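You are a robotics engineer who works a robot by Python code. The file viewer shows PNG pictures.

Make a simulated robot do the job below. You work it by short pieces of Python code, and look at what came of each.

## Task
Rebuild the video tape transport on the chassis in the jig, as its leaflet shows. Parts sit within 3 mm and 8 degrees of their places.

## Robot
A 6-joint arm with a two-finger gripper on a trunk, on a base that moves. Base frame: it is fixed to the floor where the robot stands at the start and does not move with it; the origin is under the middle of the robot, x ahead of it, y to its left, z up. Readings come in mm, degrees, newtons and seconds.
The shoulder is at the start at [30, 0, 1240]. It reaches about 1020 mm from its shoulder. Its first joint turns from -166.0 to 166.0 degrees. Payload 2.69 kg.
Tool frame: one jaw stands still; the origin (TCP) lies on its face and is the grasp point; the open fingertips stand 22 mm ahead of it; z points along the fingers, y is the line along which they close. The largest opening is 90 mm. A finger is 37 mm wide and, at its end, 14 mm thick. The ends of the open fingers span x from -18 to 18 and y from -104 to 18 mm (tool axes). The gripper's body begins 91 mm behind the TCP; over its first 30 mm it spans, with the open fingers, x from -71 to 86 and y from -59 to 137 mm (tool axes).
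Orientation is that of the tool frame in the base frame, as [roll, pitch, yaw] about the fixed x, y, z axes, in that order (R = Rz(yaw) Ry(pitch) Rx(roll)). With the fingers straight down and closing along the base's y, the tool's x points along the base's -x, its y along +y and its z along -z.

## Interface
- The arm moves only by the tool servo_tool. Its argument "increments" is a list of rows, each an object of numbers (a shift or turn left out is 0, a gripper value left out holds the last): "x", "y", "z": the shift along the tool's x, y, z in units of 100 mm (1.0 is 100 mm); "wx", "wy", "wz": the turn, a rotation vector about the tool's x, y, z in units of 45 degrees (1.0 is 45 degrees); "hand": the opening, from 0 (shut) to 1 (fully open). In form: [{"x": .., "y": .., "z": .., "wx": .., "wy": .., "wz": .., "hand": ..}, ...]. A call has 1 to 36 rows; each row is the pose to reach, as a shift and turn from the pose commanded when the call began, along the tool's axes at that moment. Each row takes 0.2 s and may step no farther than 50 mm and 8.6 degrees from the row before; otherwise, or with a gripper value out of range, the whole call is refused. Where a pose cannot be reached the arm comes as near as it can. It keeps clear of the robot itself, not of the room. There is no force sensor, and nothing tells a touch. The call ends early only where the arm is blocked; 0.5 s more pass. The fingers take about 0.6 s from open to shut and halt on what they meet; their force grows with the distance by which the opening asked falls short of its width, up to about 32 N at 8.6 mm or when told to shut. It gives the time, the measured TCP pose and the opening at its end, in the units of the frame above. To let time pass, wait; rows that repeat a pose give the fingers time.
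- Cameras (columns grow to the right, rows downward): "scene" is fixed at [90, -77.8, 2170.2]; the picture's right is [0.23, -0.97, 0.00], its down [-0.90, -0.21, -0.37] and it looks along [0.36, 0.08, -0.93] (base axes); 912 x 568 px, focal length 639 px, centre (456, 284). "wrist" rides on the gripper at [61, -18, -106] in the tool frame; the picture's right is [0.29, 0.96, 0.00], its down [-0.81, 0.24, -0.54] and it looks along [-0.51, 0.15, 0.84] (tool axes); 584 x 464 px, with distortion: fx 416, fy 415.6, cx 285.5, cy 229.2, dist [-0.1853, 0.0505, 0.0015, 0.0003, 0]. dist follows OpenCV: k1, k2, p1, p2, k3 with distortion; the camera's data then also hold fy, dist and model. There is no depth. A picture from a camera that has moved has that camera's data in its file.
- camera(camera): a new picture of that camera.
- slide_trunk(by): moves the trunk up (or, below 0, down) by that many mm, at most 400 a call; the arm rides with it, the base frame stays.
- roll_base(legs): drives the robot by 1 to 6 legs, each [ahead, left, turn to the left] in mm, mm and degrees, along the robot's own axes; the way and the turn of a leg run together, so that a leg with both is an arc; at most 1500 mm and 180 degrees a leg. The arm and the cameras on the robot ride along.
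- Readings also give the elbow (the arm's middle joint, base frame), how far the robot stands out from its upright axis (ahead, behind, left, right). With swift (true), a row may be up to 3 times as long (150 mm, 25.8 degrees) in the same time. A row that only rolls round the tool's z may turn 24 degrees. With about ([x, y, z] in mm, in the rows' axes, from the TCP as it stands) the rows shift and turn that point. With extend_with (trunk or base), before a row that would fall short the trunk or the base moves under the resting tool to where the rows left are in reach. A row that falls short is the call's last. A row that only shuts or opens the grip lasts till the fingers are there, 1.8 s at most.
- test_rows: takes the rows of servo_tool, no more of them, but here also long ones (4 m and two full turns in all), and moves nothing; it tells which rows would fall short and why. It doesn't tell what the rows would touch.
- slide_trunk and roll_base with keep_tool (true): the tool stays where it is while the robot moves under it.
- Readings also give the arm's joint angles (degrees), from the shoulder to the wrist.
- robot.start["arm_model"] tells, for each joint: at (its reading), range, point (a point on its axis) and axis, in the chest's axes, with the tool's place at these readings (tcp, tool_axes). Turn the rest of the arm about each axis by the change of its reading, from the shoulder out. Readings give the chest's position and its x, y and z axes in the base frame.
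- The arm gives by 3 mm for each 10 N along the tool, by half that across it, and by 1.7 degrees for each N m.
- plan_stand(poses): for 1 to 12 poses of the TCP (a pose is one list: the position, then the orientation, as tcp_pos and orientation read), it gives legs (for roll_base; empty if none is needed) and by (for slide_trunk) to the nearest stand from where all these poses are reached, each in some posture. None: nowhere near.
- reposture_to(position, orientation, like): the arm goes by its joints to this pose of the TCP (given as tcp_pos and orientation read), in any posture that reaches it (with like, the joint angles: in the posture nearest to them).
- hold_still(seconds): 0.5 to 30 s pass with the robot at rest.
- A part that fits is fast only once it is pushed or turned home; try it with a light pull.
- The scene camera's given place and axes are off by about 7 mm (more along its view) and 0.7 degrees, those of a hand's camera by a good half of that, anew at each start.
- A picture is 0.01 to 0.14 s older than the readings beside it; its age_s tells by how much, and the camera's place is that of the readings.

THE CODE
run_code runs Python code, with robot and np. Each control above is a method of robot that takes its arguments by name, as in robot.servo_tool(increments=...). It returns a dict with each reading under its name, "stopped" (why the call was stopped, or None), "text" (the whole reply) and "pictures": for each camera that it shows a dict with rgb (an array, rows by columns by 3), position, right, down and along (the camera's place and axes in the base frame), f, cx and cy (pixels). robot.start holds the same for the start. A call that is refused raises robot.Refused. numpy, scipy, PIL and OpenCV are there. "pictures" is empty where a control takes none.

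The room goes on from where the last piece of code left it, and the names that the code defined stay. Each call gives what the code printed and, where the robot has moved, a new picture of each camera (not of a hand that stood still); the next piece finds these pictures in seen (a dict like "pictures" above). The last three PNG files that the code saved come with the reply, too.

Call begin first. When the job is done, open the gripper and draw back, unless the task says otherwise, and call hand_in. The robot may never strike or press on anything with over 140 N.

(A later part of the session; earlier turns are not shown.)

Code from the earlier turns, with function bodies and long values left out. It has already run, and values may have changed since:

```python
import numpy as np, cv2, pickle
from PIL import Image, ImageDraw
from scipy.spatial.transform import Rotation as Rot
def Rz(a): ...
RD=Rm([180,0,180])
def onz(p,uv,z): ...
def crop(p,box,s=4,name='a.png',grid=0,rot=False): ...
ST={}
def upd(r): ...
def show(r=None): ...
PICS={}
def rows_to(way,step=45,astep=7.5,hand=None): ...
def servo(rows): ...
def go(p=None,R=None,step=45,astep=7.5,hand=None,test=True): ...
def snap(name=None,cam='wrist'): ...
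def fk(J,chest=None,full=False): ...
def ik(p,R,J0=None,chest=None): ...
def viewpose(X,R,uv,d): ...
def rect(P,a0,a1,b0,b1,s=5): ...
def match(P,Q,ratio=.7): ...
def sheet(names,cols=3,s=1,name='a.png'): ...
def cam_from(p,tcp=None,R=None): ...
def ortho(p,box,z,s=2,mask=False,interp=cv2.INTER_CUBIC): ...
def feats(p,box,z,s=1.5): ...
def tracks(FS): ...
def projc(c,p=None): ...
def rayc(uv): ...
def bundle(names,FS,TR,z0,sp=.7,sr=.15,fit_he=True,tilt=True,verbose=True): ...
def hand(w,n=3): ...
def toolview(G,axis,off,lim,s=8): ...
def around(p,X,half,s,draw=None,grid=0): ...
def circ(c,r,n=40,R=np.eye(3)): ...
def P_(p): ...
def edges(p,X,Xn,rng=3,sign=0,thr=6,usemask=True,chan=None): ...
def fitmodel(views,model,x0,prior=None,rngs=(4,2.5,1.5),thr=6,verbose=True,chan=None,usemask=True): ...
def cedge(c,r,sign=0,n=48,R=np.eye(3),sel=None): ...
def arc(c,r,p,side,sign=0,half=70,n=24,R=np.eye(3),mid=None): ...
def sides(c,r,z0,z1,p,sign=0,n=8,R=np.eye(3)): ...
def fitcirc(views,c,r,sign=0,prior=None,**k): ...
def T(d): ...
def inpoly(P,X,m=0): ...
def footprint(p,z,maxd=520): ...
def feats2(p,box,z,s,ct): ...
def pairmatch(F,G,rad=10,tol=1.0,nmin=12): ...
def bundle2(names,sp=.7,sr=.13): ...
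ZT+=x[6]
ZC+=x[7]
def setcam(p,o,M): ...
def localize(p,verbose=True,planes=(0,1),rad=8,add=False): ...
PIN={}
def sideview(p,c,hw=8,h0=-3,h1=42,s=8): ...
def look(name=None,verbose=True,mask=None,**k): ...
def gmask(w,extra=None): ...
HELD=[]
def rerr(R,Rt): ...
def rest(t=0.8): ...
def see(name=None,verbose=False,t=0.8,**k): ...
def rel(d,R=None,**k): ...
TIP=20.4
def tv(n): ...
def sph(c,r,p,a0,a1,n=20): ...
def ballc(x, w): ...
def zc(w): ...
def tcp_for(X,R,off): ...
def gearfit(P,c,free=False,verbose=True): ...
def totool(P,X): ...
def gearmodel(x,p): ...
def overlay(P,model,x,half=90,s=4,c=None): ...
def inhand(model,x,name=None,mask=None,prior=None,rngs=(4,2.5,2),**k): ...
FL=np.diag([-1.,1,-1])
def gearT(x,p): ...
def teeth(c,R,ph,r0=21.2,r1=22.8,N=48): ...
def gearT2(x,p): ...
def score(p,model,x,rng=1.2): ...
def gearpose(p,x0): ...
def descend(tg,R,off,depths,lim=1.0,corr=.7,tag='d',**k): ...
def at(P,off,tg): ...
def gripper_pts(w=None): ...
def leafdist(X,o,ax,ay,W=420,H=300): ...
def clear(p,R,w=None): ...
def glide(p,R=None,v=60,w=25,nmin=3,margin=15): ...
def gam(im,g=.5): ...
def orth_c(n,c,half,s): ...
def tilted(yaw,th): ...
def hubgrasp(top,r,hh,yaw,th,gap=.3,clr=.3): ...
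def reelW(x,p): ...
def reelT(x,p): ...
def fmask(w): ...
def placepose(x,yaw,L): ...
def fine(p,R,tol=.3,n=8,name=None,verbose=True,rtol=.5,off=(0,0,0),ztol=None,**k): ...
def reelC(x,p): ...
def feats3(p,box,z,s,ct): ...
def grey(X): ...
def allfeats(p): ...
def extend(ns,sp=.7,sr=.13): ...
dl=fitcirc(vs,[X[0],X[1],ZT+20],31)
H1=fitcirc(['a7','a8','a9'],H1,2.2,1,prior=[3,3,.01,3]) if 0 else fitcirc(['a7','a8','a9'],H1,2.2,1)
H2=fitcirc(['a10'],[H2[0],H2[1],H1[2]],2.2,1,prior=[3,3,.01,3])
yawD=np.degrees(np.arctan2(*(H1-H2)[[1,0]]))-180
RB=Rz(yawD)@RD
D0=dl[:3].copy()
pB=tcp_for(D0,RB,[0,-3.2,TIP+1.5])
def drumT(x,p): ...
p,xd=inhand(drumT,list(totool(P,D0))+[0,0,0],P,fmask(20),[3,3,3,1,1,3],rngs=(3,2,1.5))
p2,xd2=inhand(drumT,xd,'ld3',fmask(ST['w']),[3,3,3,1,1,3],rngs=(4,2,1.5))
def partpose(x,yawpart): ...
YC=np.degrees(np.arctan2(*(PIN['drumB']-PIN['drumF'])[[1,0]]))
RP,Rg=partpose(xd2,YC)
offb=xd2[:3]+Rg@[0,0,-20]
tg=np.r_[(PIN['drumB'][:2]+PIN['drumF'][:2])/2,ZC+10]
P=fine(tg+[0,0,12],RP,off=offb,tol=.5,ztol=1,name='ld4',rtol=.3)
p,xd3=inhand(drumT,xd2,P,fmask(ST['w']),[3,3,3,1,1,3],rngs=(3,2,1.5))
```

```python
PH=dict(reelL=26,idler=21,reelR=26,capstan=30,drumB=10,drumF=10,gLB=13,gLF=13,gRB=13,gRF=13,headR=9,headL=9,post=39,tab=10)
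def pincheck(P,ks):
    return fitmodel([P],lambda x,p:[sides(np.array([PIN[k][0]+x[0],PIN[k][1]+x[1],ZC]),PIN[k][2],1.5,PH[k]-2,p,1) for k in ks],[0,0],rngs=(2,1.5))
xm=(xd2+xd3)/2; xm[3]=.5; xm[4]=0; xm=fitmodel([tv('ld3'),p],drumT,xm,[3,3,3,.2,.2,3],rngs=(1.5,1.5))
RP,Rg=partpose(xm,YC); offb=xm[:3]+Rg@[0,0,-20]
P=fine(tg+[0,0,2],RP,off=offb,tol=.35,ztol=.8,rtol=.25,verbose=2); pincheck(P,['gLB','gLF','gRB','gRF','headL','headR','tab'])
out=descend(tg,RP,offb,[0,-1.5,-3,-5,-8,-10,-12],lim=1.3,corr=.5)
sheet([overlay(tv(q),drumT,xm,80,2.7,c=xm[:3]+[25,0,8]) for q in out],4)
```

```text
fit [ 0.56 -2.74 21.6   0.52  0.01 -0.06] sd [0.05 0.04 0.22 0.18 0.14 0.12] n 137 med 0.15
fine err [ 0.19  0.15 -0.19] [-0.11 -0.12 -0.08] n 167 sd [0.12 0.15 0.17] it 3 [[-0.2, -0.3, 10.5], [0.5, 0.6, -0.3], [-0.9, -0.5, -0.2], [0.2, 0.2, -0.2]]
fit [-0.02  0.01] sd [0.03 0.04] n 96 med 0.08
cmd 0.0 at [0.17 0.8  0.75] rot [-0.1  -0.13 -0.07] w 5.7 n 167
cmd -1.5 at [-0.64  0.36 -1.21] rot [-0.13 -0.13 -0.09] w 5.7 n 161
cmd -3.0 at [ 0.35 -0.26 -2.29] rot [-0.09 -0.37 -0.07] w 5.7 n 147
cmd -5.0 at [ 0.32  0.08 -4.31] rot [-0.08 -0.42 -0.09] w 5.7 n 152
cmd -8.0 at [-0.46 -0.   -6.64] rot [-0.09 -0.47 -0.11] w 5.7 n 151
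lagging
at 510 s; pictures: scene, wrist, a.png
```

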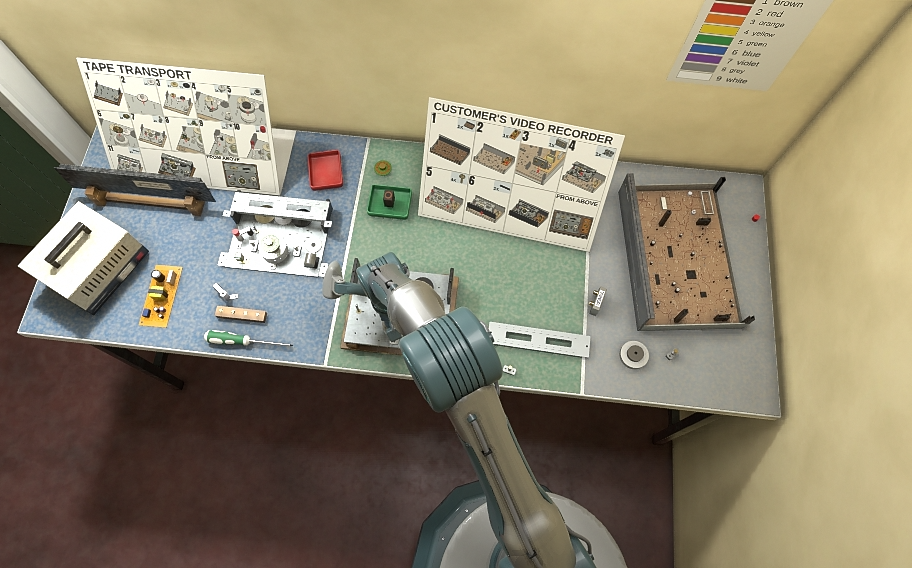

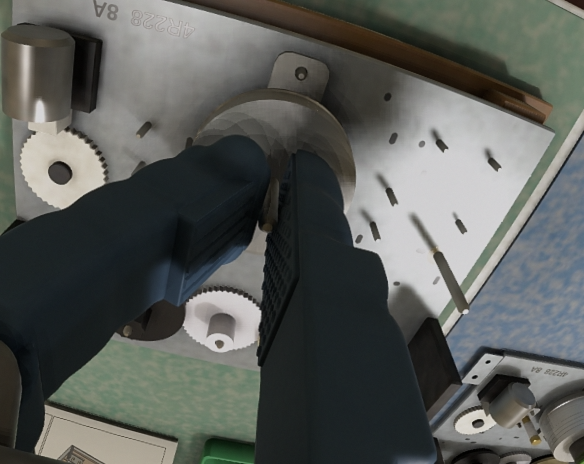

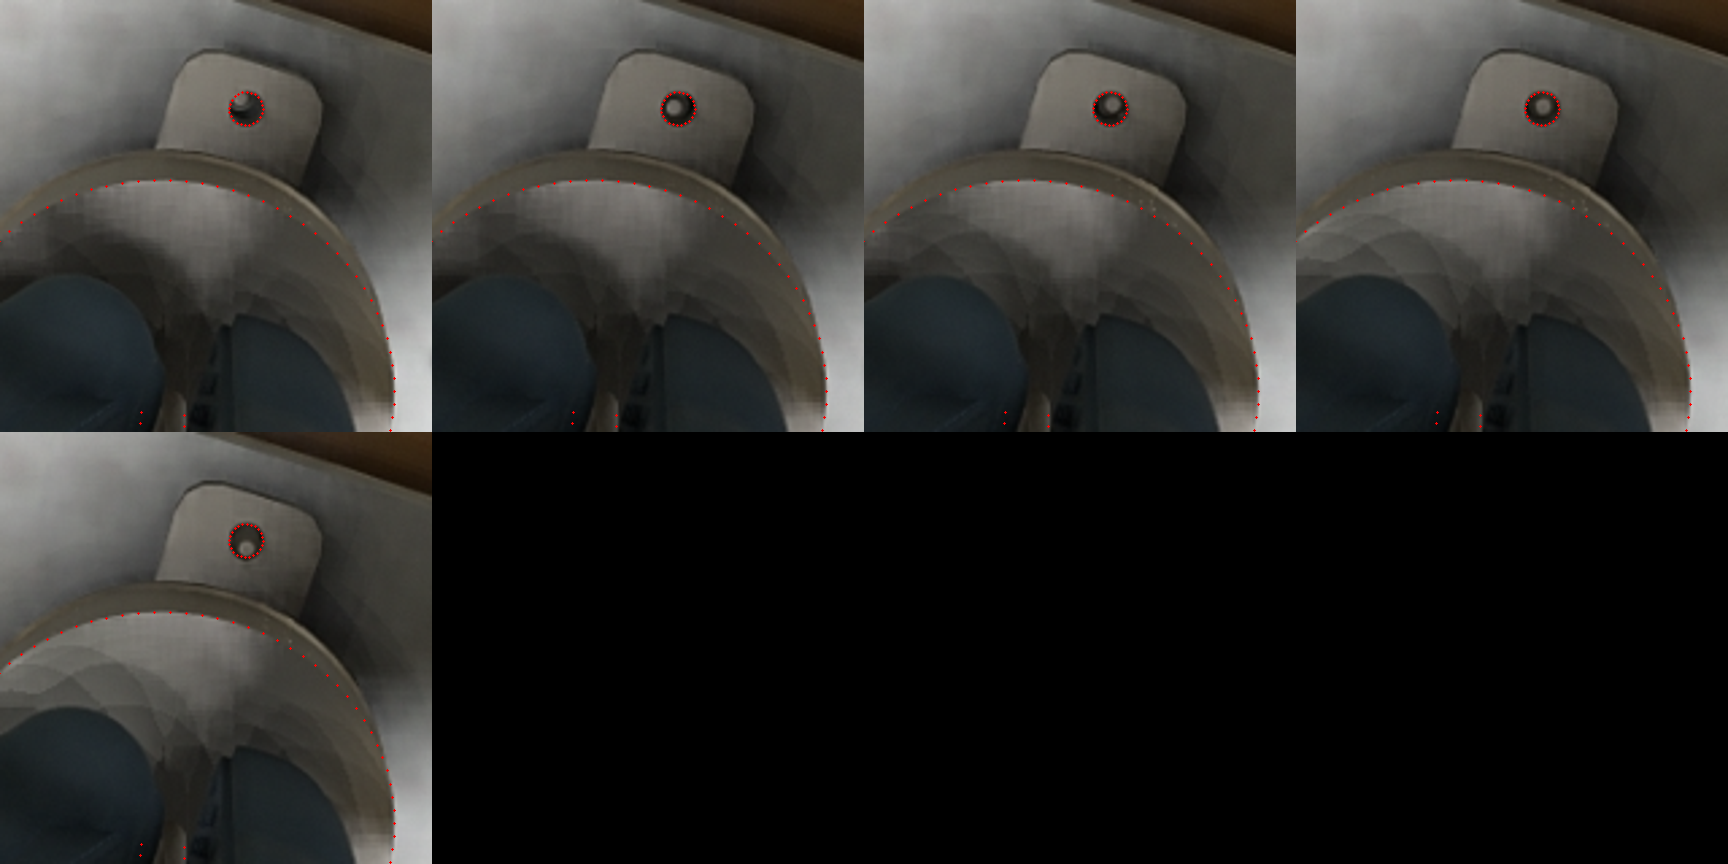

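```python
for dz in (-2,-2,-2):
    glide(ST['p']+[0.1,0,dz],v=10); P=see(); print(at(P,offb,tg),rerr(P['Rv'],RP))
p,x_=inhand(drumT,xm,P,fmask(ST['w']),[3,3,3,.5,.5,3],rngs=(3,2,1.5))
```

```text
[ 0.03 -0.44 -8.96] [ 0.   -0.51 -0.12]
[ 0.23 -0.07 -9.49] [-0.13 -0.4  -0.09]
[ 0.24 -0.03 -9.53] [-0.08 -0.48 -0.1 ]
fit [ 0.94 -2.88 20.44  1.01 -0.06  0.06] sd [0.09 0.07 0.33 0.42 0.27 0.23] n 57 med 0.26
at 514 s; pictures: scene, wrist
```

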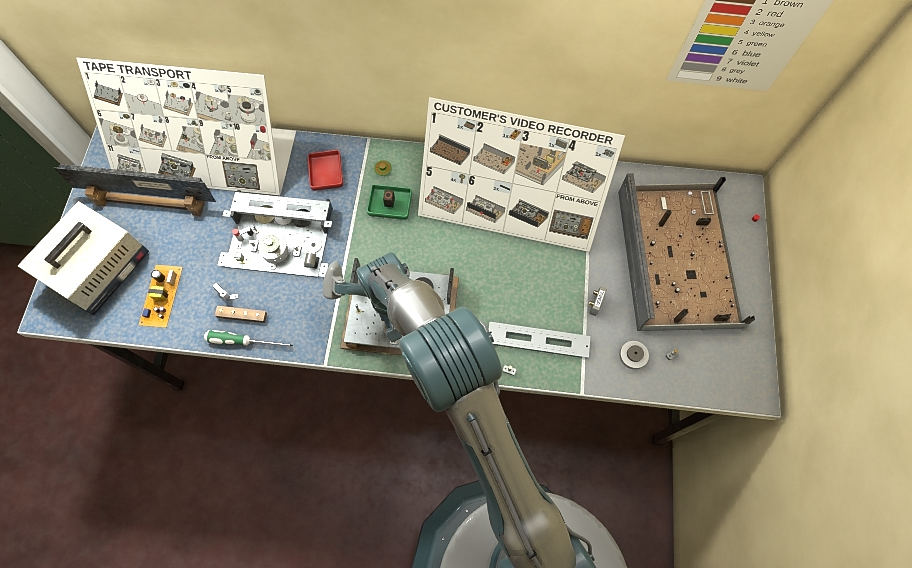

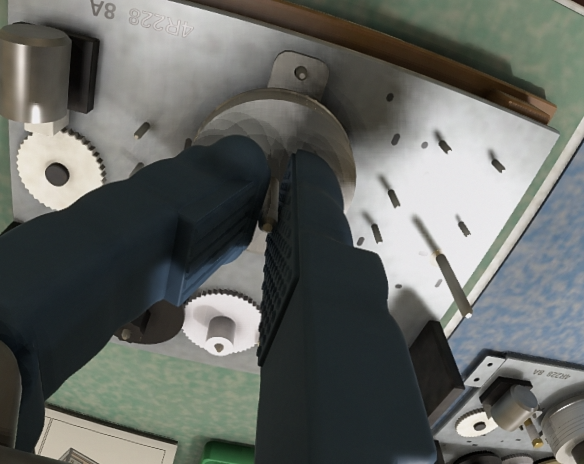

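```python
glide(ST['p']+[0,0,6],v=10); P=see(); print('pull',at(P,offb,tg))
glide(ST['p']+[0,0,-3],v=10); P=see(); print(at(P,offb,tg))
hand(20); HELD[:]=[]; glide(ST['p']+ST['R']@[0,3,-3],v=10); glide(ST['p']+[0,0,70],v=60); hand(90)
CD=np.r_[tg[:2],ZC+20]
for i,(yaw,uv,dd) in enumerate([(7,(170,170),230),(-60,(170,190),230)]):
    R=Rz(yaw)@RD; q=viewpose(CD,R,uv,dd); q[2]=max(q[2],935); glide(q,R,v=100); see('ldc%d'%i,True)
def drumW(x,p):
    R=Rot.from_rotvec(np.radians([x[3],x[4],0])).as_matrix()@Rz(x[5]); top=np.array(x[:3])
    return [cedge(top,30.9,0,100,R),sides(top,2.85,2,24,p,0,8,R)]
xw=fitmodel(['ldc0','ldc1'],drumW,list(CD)+[0,0,YC],[3,3,3,2,2,.1],rngs=(3,2,1.5)); print(xw[:3]-CD)
sheet([overlay(PICS[n],drumW,xw,100,4) for n in ('ldc0','ldc1')],2)
```

```text
pull [-0.27 -0.49 -8.4 ]
[ 0.25  0.17 -9.48]
loc [443.25 201.   934.33] dev [-0.25  0.9   0.23 -0.01 -0.09  0.09] sd [0.04 0.04 0.05] [613, 27] e 0.14
loc [506.59 222.03 934.53] dev [-0.31 -0.47 -0.27 -0.01  0.07 -0.09] sd [0.05 0.05 0.07] [437, 24] e 0.19
fit [489.11 156.16 837.46  -0.43  -0.24   7.02] sd [0.04 0.04 0.11 0.17 0.16 0.1 ] n 232 med 0.15
[ 0.17  0.01 -0.21]
at 528 s; pictures: scene, wrist, a.png
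```

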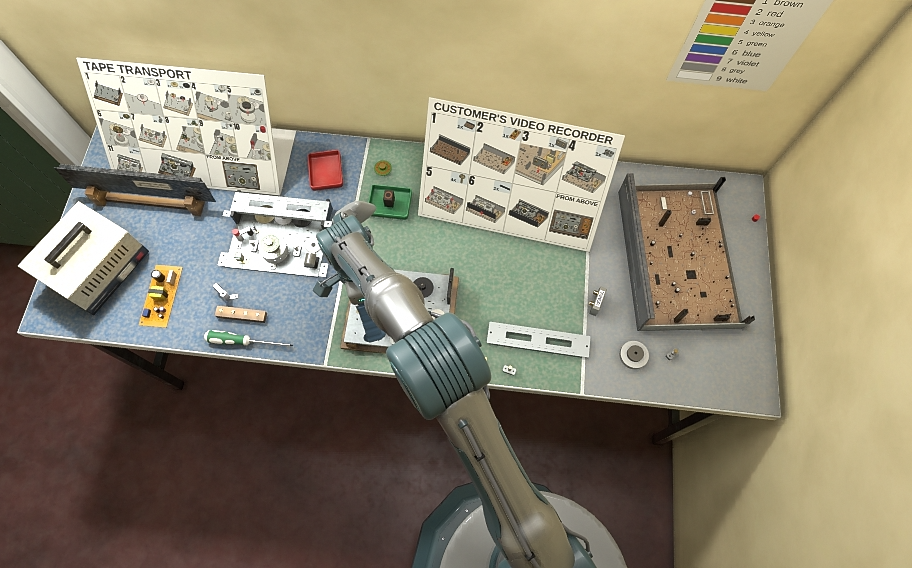

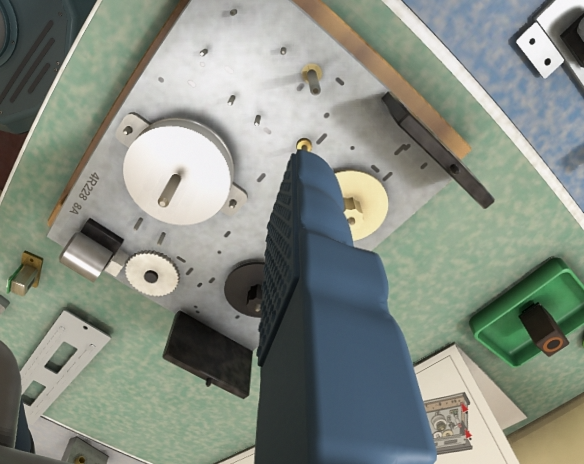

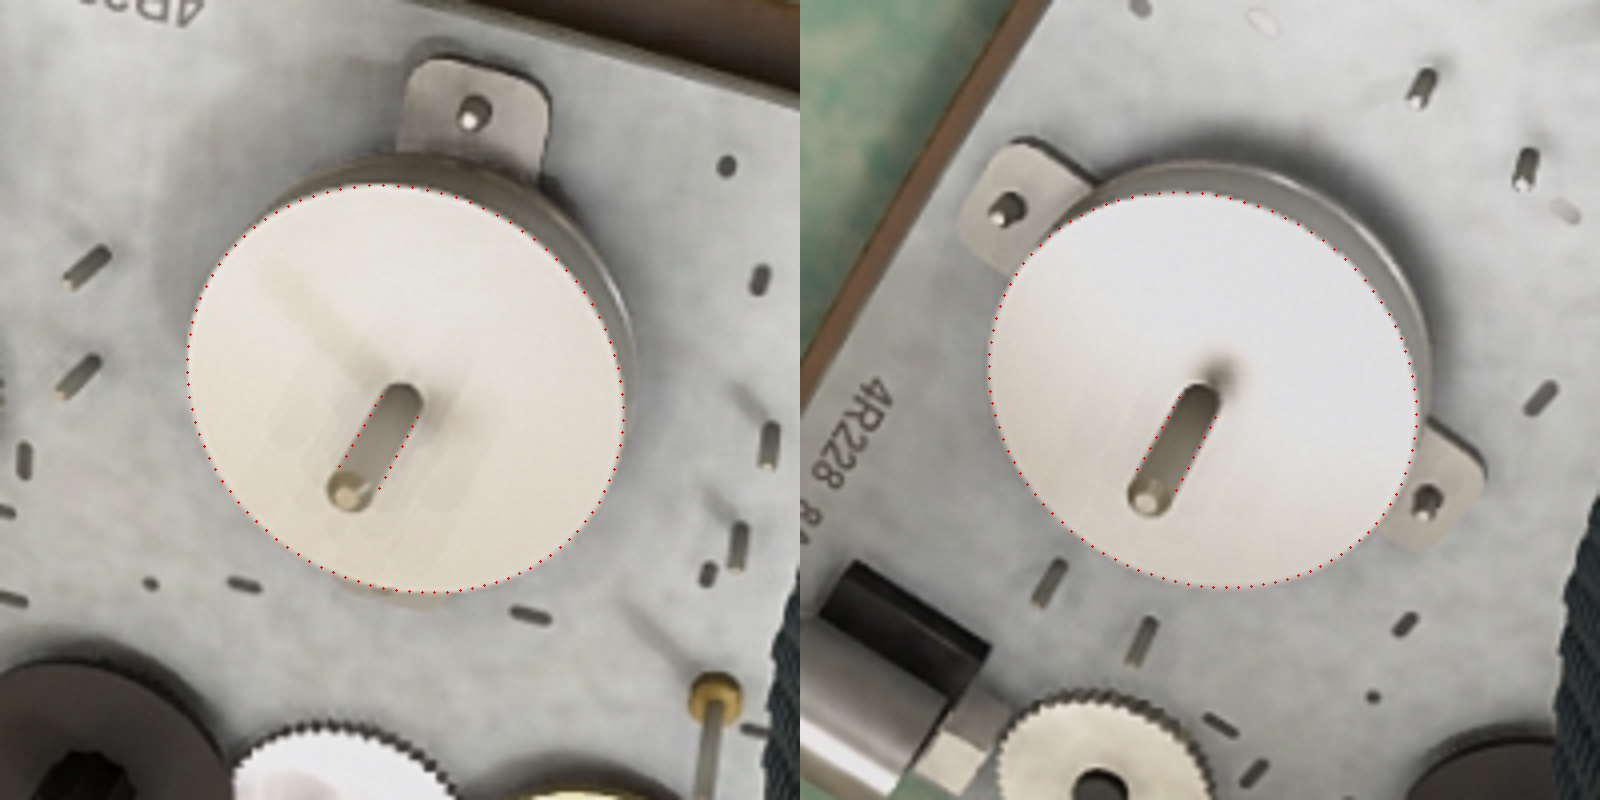

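```python
SH=fitmodel(['ldc0','ldc1'],lambda x,p:[sides(np.array([x[0],x[1],ZC+20]),x[2],3,23,p,0,12)],[489,156,2.9],rngs=(2,1.5,1))
vs=['a5','a6','a7','a9','a10']
X=T(dict(a5=(186.5,228),a6=(233,171),a7=(234.5,116.5),a9=(520.5,115)))
hu=fitcirc(vs[:4],X,3.2,1); bu=fitcirc(vs[:4],hu[:3],18); du=fitmodel(vs[:4],lambda x,p:[arc(x[:3],x[3],p,-1,0,85,40)],[hu[0],hu[1],ZT+13,31],[.1,.1,5,3]); print(hu[2]-ZT,bu[2]-ZT,du[2]-ZT)
sheet([around(n,hu[:3]-[0,0,10],70,4,draw=[circ(hu[:3],hu[3]),circ(bu[:3],bu[3]),circ(du[:3],du[3]),circ([du[0],du[1],ZT],du[3])]) for n in vs[:3]])
```

```text
fit [489.17 156.13   2.9 ] sd [0.07 0.06 0.04] n 48 med 0.06
[ 553.73 -368.9   806.75] maxerr 0.8
fit [ 553.53 -369.08  806.54    3.24] sd [0.04 0.04 0.1  0.03] n 189 med 0.08
fit [ 553.51 -369.09  806.55   17.92] sd [0.05 0.05 0.11 0.03] n 178 med 0.09
fit [ 553.47 -369.07  796.71   30.92] sd [0.04 0.04 0.19 0.08] n 156 med 0.07
22.929139835081173 22.933093919984458 13.095146284737666
at 528 s; pictures: a.png
```

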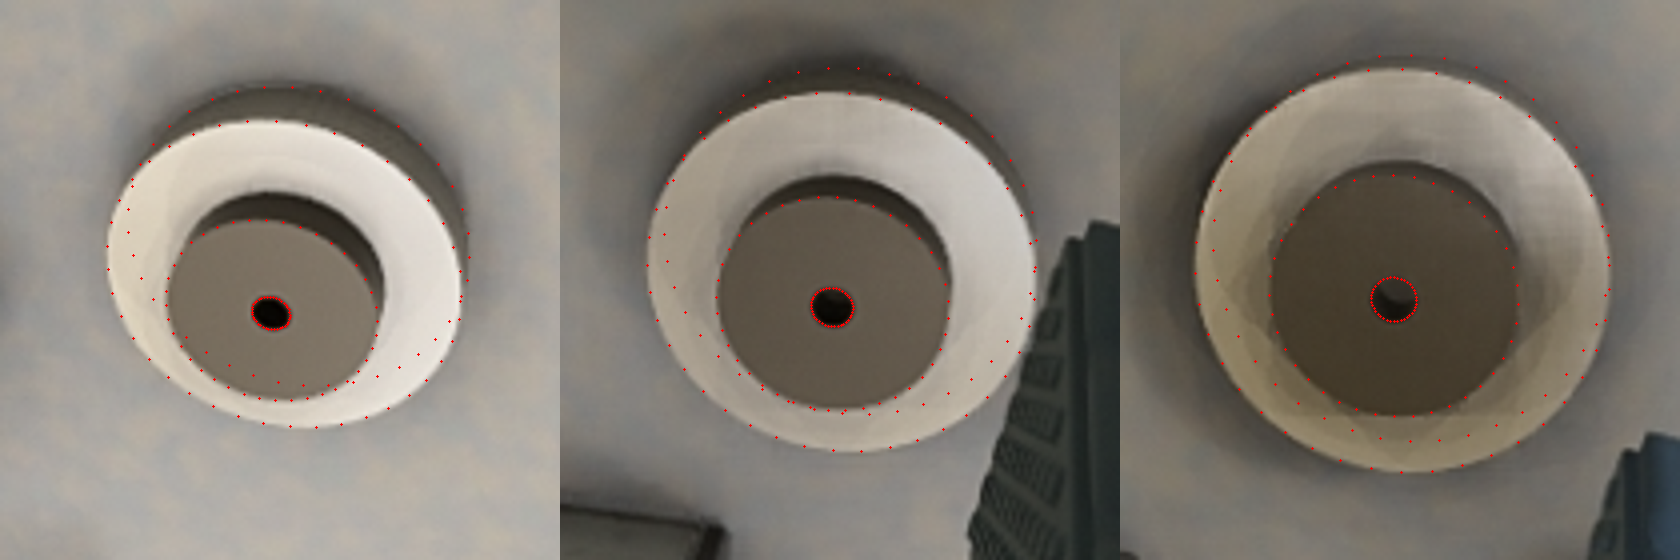

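```python
print(T(dict(a6=(205,227),a9=(485,188))), onz(PICS['a9'],(487,188),ZT), onz(PICS['a6'],(93,158),ZT+32))
yw=-35; pB,RB=hubgrasp([hu[0],hu[1],ZT+13],31,13,yw,4,gap=.4,clr=.7); yh=Rz(yw)@[0,1,0]
print(pB,pB+RB@[0,-62-9,zc(62)]-[hu[0],hu[1],ZT])
glide([500,0,960],Rz(yw)@RD,v=120); glide(pB+yh*4+[0,0,120],RB,v=120); hand(74); see(verbose=True); glide(pB+yh*4+[0,0,30],RB); P=fine(pB+yh*4+[0,0,30],RB,tol=.8,name='ud0',add=True)
def udT(x,p):
    R=Rot.from_rotvec(np.radians([x[3],x[4],0])).as_matrix()@FL; top=np.array(x[:3])
    return [cedge(top,3.24,1,30,R),cedge(top,17.93,0,70,R),cedge(top-R[:,2]*9.9,30.93,0,100,R)]
p,xu=inhand(udT,list(totool(P,hu[:3]))+[4,0],P,fmask(74),[3,3,3,1,1],rngs=(3,2,1.5)); print(totool(P,hu[:3]))
sheet([overlay(p,udT,xu,130,3)],1)
```

```text
[ 614.17 -371.35  785.17] maxerr 0.1
[ 614.17 -371.35  785.17] [ 614.96 -369.03  783.61] [ 574.94 -451.05  815.61]
[ 571.05 -344.07  804.64] [-22.92 -32.74  11.44]
loc [ 572.93 -339.41  923.45] dev [ 0.13 -0.01 -0.95 -0.06  0.02 -0.02] sd [0.08 0.1  0.06] [284, 0] e 0.29
fine err [ 0.75 -0.1  -0.77] [ 0.07 -0.21 -0.28] n 68 sd [0.06 0.08 0.11] it 0 
fit [  0.52 -36.76  24.79   4.2    0.16] sd [0.05 0.04 0.12 0.16 0.17] n 173 med 0.13
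[  0.56 -36.79  24.72]
at 539 s; pictures: scene, wrist, a.png
```

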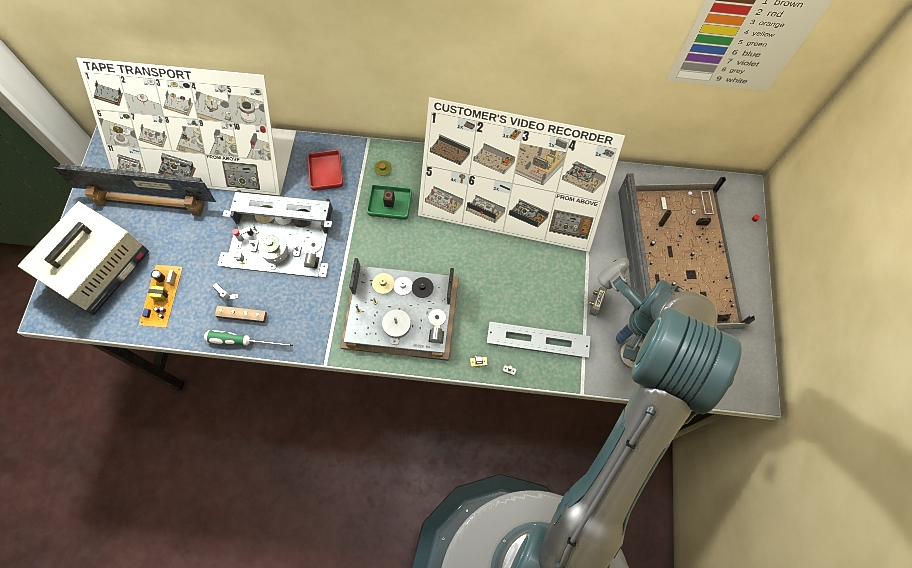

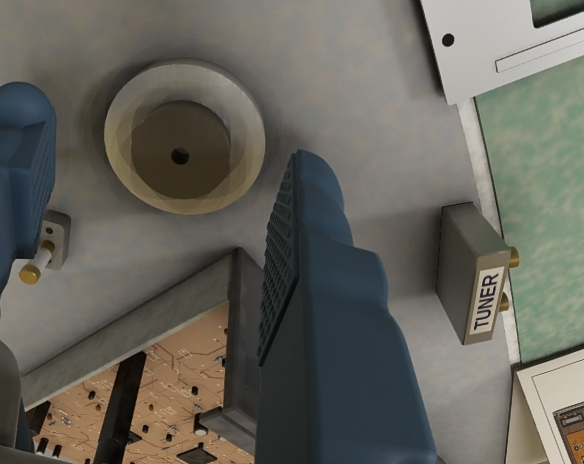

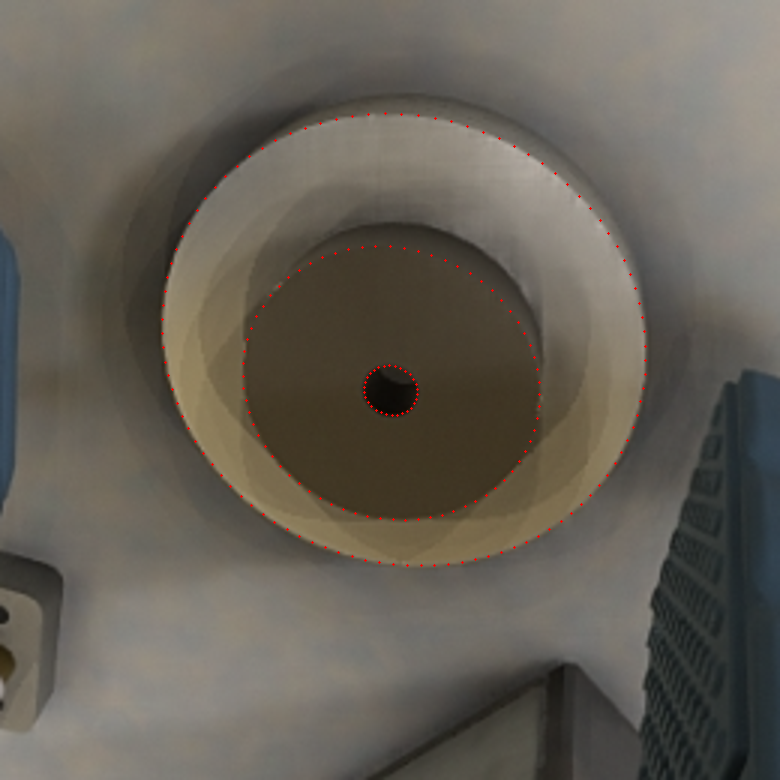

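```python
glide(pB+yh*3+[0,0,2],RB,v=25); P=fine(pB,RB,tol=.45,name='ud1')
p,xu=inhand(udT,list(totool(P,hu[:3]))+[4,0],P,fmask(74),[3,3,3,1,1],rngs=(3,2,1.5)); print(totool(P,hu[:3]))
hand(65); hand(57.5,4); P=see('ud2'); print(ST['w'],P['tv']-pB)
glide(ST['p']+[0,0,8],v=10); rest(1); p2,xu2=inhand(udT,xu,'ud3',fmask(ST['w']),[3,3,3,3,3],rngs=(4,2,1.5)); print(ST['w'])
rest(3); p2,xu2=inhand(udT,xu2,'ud3',fmask(ST['w']),[3,3,3,3,3],rngs=(4,2,1.5))
sheet([overlay(p,udT,xu,130,3),overlay(p2,udT,xu2,130,3)],2)
```

```text
fine err [ 0.21  0.19 -0.3 ] [ 0.16 -0.13  0.22] n 97 sd [0.04 0.04 0.08] it 3 
fit [  0.25 -31.01  -4.49   4.22   0.15] sd [0.04 0.03 0.09 0.13 0.14] n 164 med 0.13
[  0.18 -30.57  -4.45]
60.4 [ 0.67  0.28 -0.62]
fit [ -0.18 -29.51  -4.4    3.78   0.01] sd [0.05 0.03 0.11 0.16 0.18] n 135 med 0.13
60.4
fit [ -0.18 -29.5   -4.41   3.78   0.09] sd [0.05 0.03 0.11 0.16 0.17] n 138 med 0.12
at 554 s; pictures: scene, wrist, a.png
```

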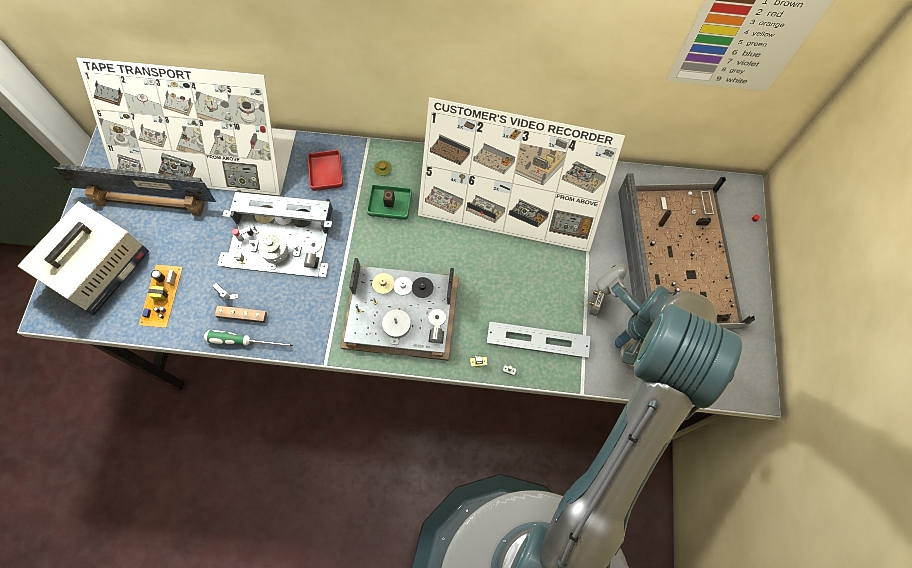

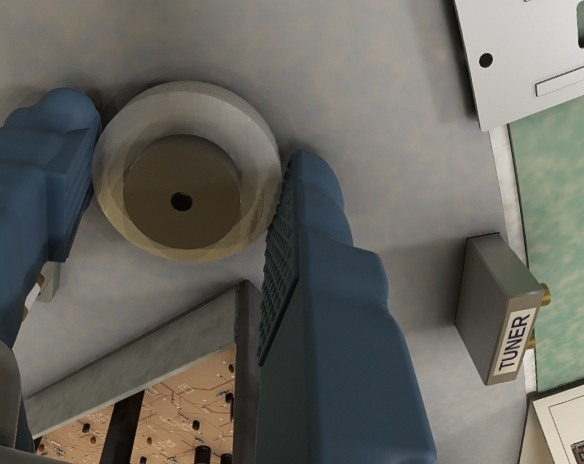

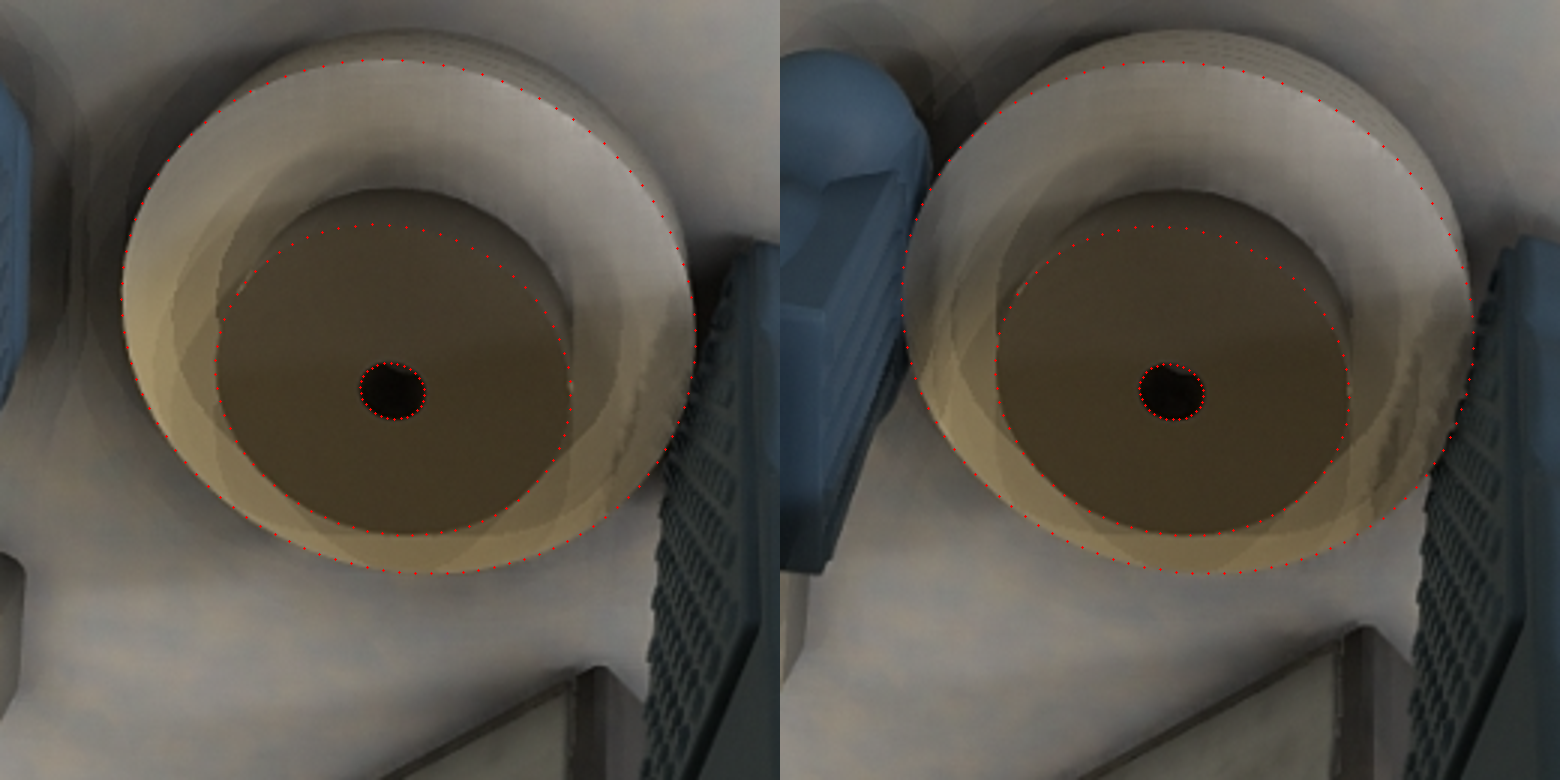

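```python
RP,offb=placepose(xu2,-83,23); HELD[:]=[np.r_[circ([0,-30,5],34),circ([0,-31,19],34)]]
look(verbose=False); glide(ST['p']+[-10,0,140],v=55)
tg=np.array([SH[0],SH[1],ZC+49])
glide(tcp_for(tg+[0,0,60],RP,offb),RP,v=80); see(verbose=True); glide(tcp_for(tg+[0,0,4],RP,offb),RP,v=35); P=see()
p,x3=inhand(udT,xu2,P,fmask(ST['w']),[3,3,3,3,3],rngs=(3,2,1.5))
assert np.abs(x3[:3]-xu2[:3]).max()<1
RP,offb=placepose((x3+xu2)/2,-83,23); P=fine(tg+[0,0,2],RP,off=offb,tol=.35,ztol=.8,rtol=.3,verbose=2)
out=descend(tg,RP,offb,[0,-2,-4,-8,-15,-22,-27,-29,-31],lim=1.6,corr=.5)
sheet([overlay(tv(q),udT,xu2,110,2,c=xu2[:3]+[0,0,8]) for q in out[-4:]],4)
```

```text
loc [518.85 160.26 945.37] dev [-0.65 -1.84 -2.23 -0.01  0.07 -0.04] sd [0.1  0.08 0.11] [418, 0] e 0.18
fit [ -0.27 -29.51  -4.27   3.87  -0.02] sd [0.05 0.03 0.1  0.14 0.13] n 166 med 0.12
fine err [-0.16  0.05 -0.66] [ 0.08 -0.16 -0.08] n 293 sd [0.1  0.08 0.11] it 5 [[0.2, -0.7, 2.6], [0.3, 0.8, -0.9], [0.2, 0.8, -0.9], [-0.3, -0.7, 0.2], [-0.3, -0.7, 0.3], [-0.2, 0.0, -0.7]]
cmd 0.0 at [ 0.01 -0.31  0.55] rot [ 0.1  -0.16 -0.06] w 61.1 n 302
cmd -2.0 at [ 0.15  0.46 -1.37] rot [ 0.08 -0.16 -0.08] w 61.1 n 295
cmd -4.0 at [ 0.41  0.04 -3.67] rot [ 0.09 -0.15 -0.07] w 60.4 n 290
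cmd -8.0 at [ 0.57  0.1  -7.44] rot [ 0.11 -0.15 -0.05] w 60.9 n 284
cmd -15.0 at [ -0.09   0.43 -14.78] rot [ 0.07 -0.18 -0.08] w 60.6 n 246
cmd -22.0 at [  0.17  -0.26 -21.33] rot [ 0.1  -0.17 -0.1 ] w 60.6 n 237
cmd -27.0 at [ -0.22  -0.32 -27.18] rot [ 0.09 -0.16 -0.08] w 60.6 n 230
cmd -29.0 at [ -0.    -0.39 -28.47] rot [ 0.1  -0.14 -0.08] w 60.6 n 218
cmd -31.0 at [  0.08   0.03 -29.15] rot [ 0.09  0.05 -0.14] w 60.7 n 222
lagging
at 590 s; pictures: scene, wrist, a.png
```

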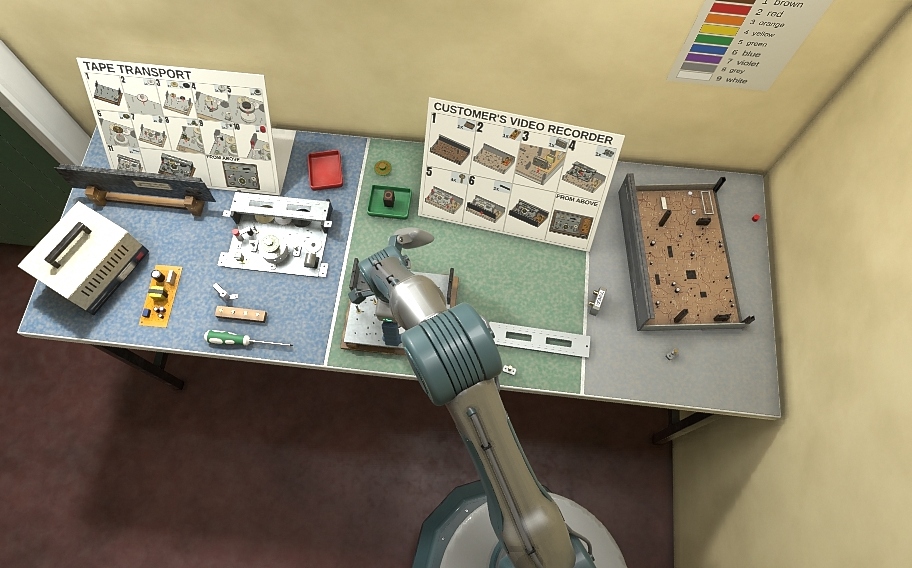

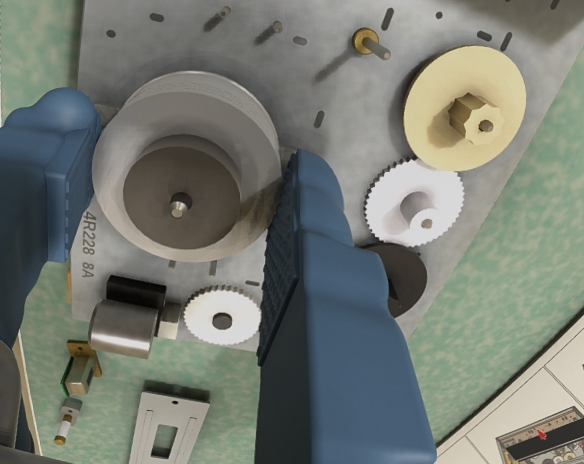

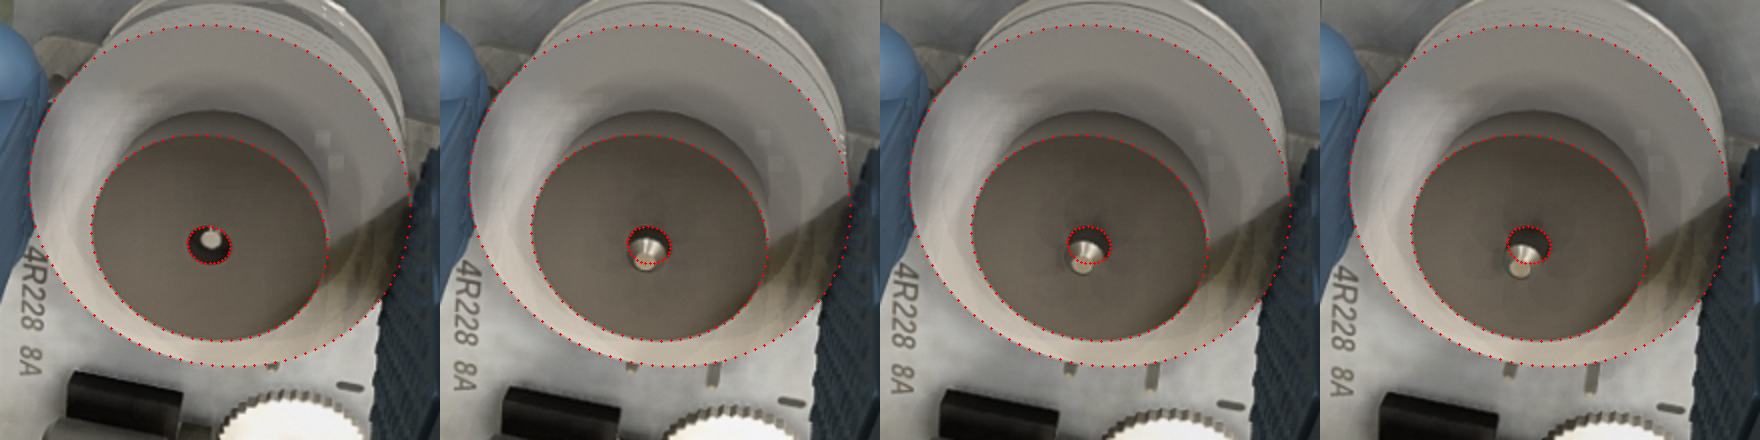

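```python
glide(ST['p']+[0,0,1.5],v=10); hand(74); HELD[:]=[]; glide(ST['p']+ST['R']@[0,3,-3],v=10); glide(ST['p']+[0,0,90],Rz(-83)@RD,v=60); P=see('udc')
glide([470,120,1020],Rz(7)@RD,v=100,w=26); S=snap('s2','scene')
cp=np.array(ST['r']['chest position']); print(cp)
a=around(S,[cp[0]+100,cp[1],900],160,3,draw=[circ([cp[0],cp[1],z],r,90) for z,r in ((cp[2]-175,170),(cp[2]-260,200))])
b=around(PICS['a5'],[cp[0]+150,cp[1],500],230,2.09,draw=[circ([cp[0],cp[1],z],200,90) for z in (700,800,900)])[:960,:960]
Image.fromarray(a).save('a.png'); sheet(['j3','j4','a5','a2'],2,name='b.png')
```

```text
[  41.  -226.7 1110.9]
at 600 s; pictures: scene, wrist, a.png, b.png
```

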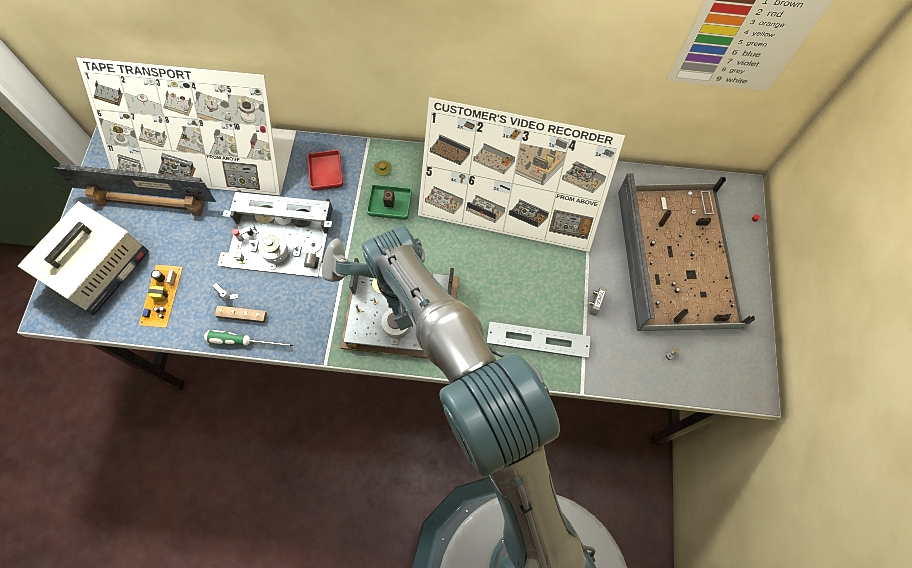

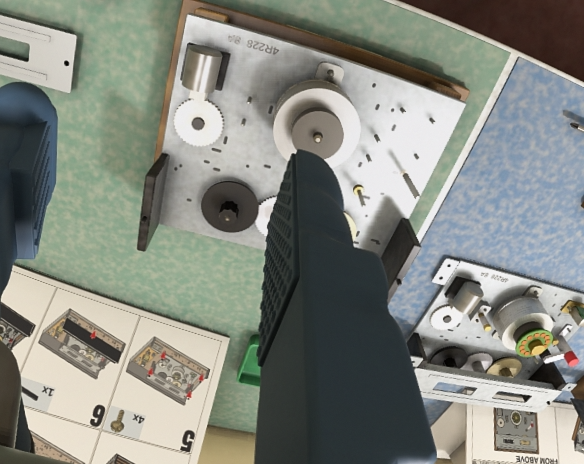

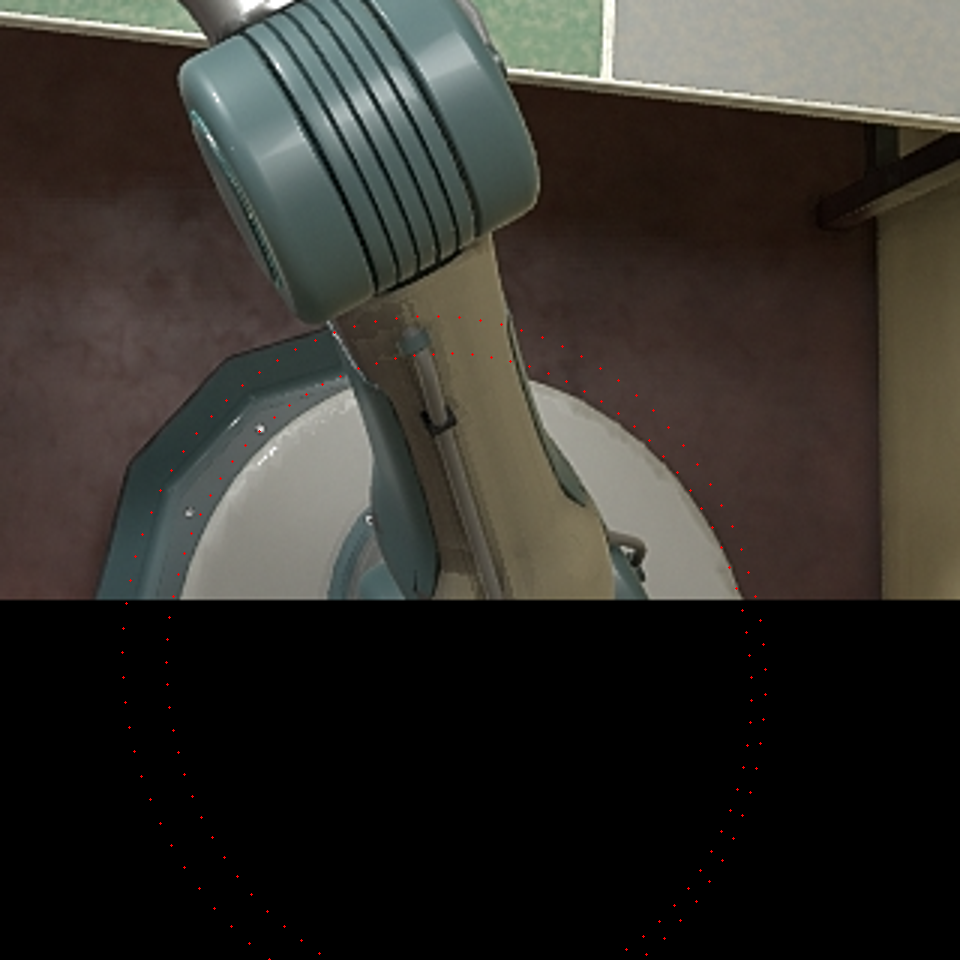

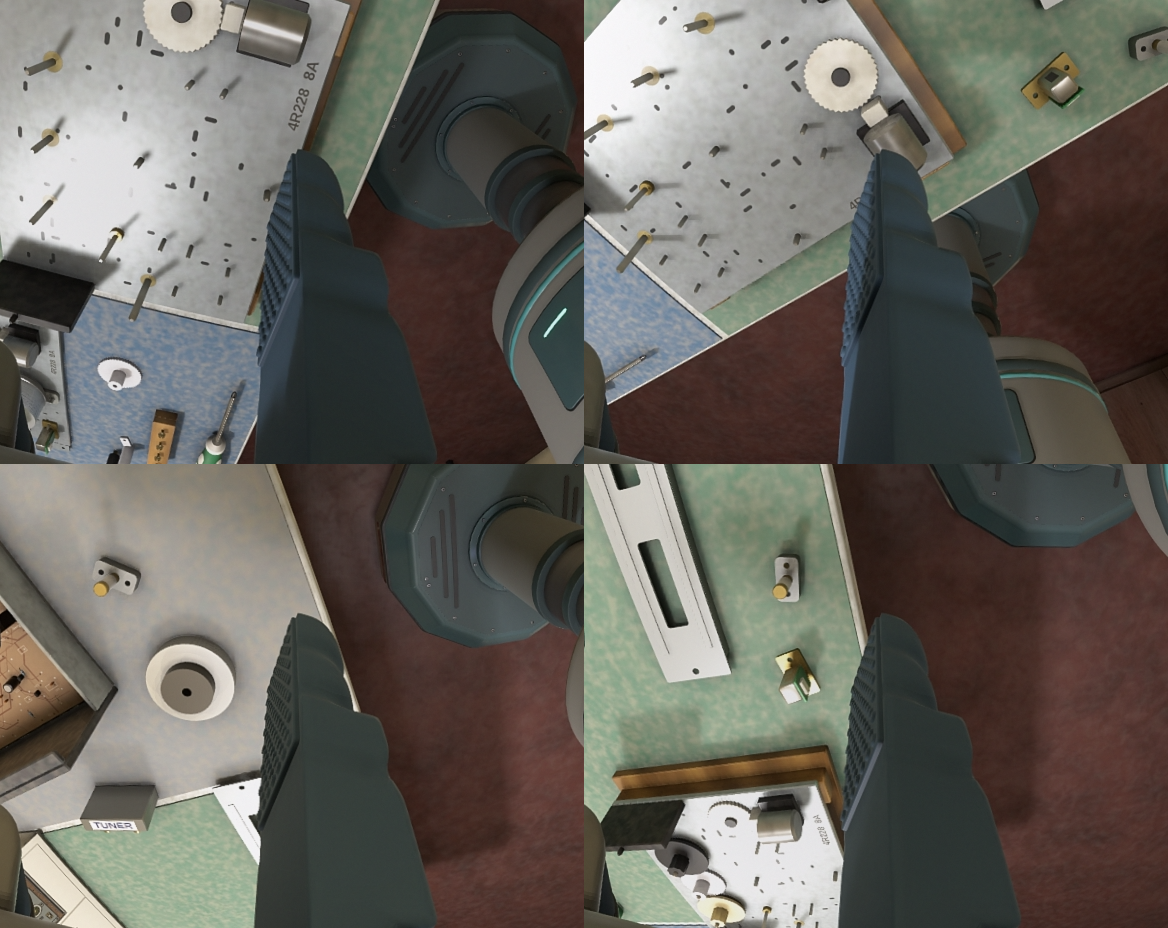

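```python
glide([460,-230,1030],Rz(7)@RD,v=130); hand(60)
r=upd(robot.roll_base(legs=[[0,520,0]])); print(r['robot x, y, heading'],r['stopped'])
bx,by,hd=r['robot x, y, heading']; r=upd(robot.roll_base(legs=[[135-bx,290-by,0]])); print(r['text'])
CS=np.array([887,302,795.])
for yaw,uv,dd in [(7,(190,230),230),(-30,(200,230),230),(45,(210,230),230)]:
    R=Rz(yaw)@RD; q=viewpose(CS,R,uv,dd); print(q,clear(q,R),ik(q,R))
```

```text
[45.1, 295.3, -0.6] None
t: 609.0
tcp_pos: [555.4, 297.2, 1030.2]
orientation: [-179.8, -0.3, -172.7]
gripper_width: 59.9
joint angles: [-0.6, 8.4, 0.0, 126.9, -0.3, 44.9, -6.7]
elbow: [258.7, 292.0, 1507.2]
trunk travel left (down, up): [-181.0, 359.0]
robot x, y, heading: [132.3, 292.7, -0.3]
stands out: [492.0, 270.0, 270.0, 270.0]
chest position: [134.6, 294.0, 1111.2]
chest axes: [[1.0, -0.0049, -0.0025], [0.0049, 1.0, 0.0], [0.0025, 0.0, 1.0]]
[818.75 325.58 869.99] {'leaf1': np.float64(67.0), 'leaf2': np.float64(59.0), 'back': np.float64(81.0), 'right': np.float64(893.0)} (array([-2.88, 53.2 ,  0.  , 77.64,  0.12, 49.13, -4.49]), np.float64(2.598232939421529e-13))
[844.87 356.9  870.99] {'leaf1': np.float64(42.0), 'leaf2': np.float64(90.0), 'back': np.float64(7.0), 'right': np.float64(925.0)} (array([-5.39, 56.88,  0.  , 69.63,  0.11, 53.45, 35.04]), np.float64(1.3884492831207314e-12))
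[827.5 272.5 871.9] {'leaf1': np.float64(165.0), 'leaf2': np.float64(15.0), 'back': np.float64(75.0), 'right': np.float64(844.0)} (array([  1.72,  54.12,   0.  ,  75.34,   0.12,  50.52, -47.09]), np.float64(3.2871708572107385e-13))
at 609 s; pictures: scene, wrist
```

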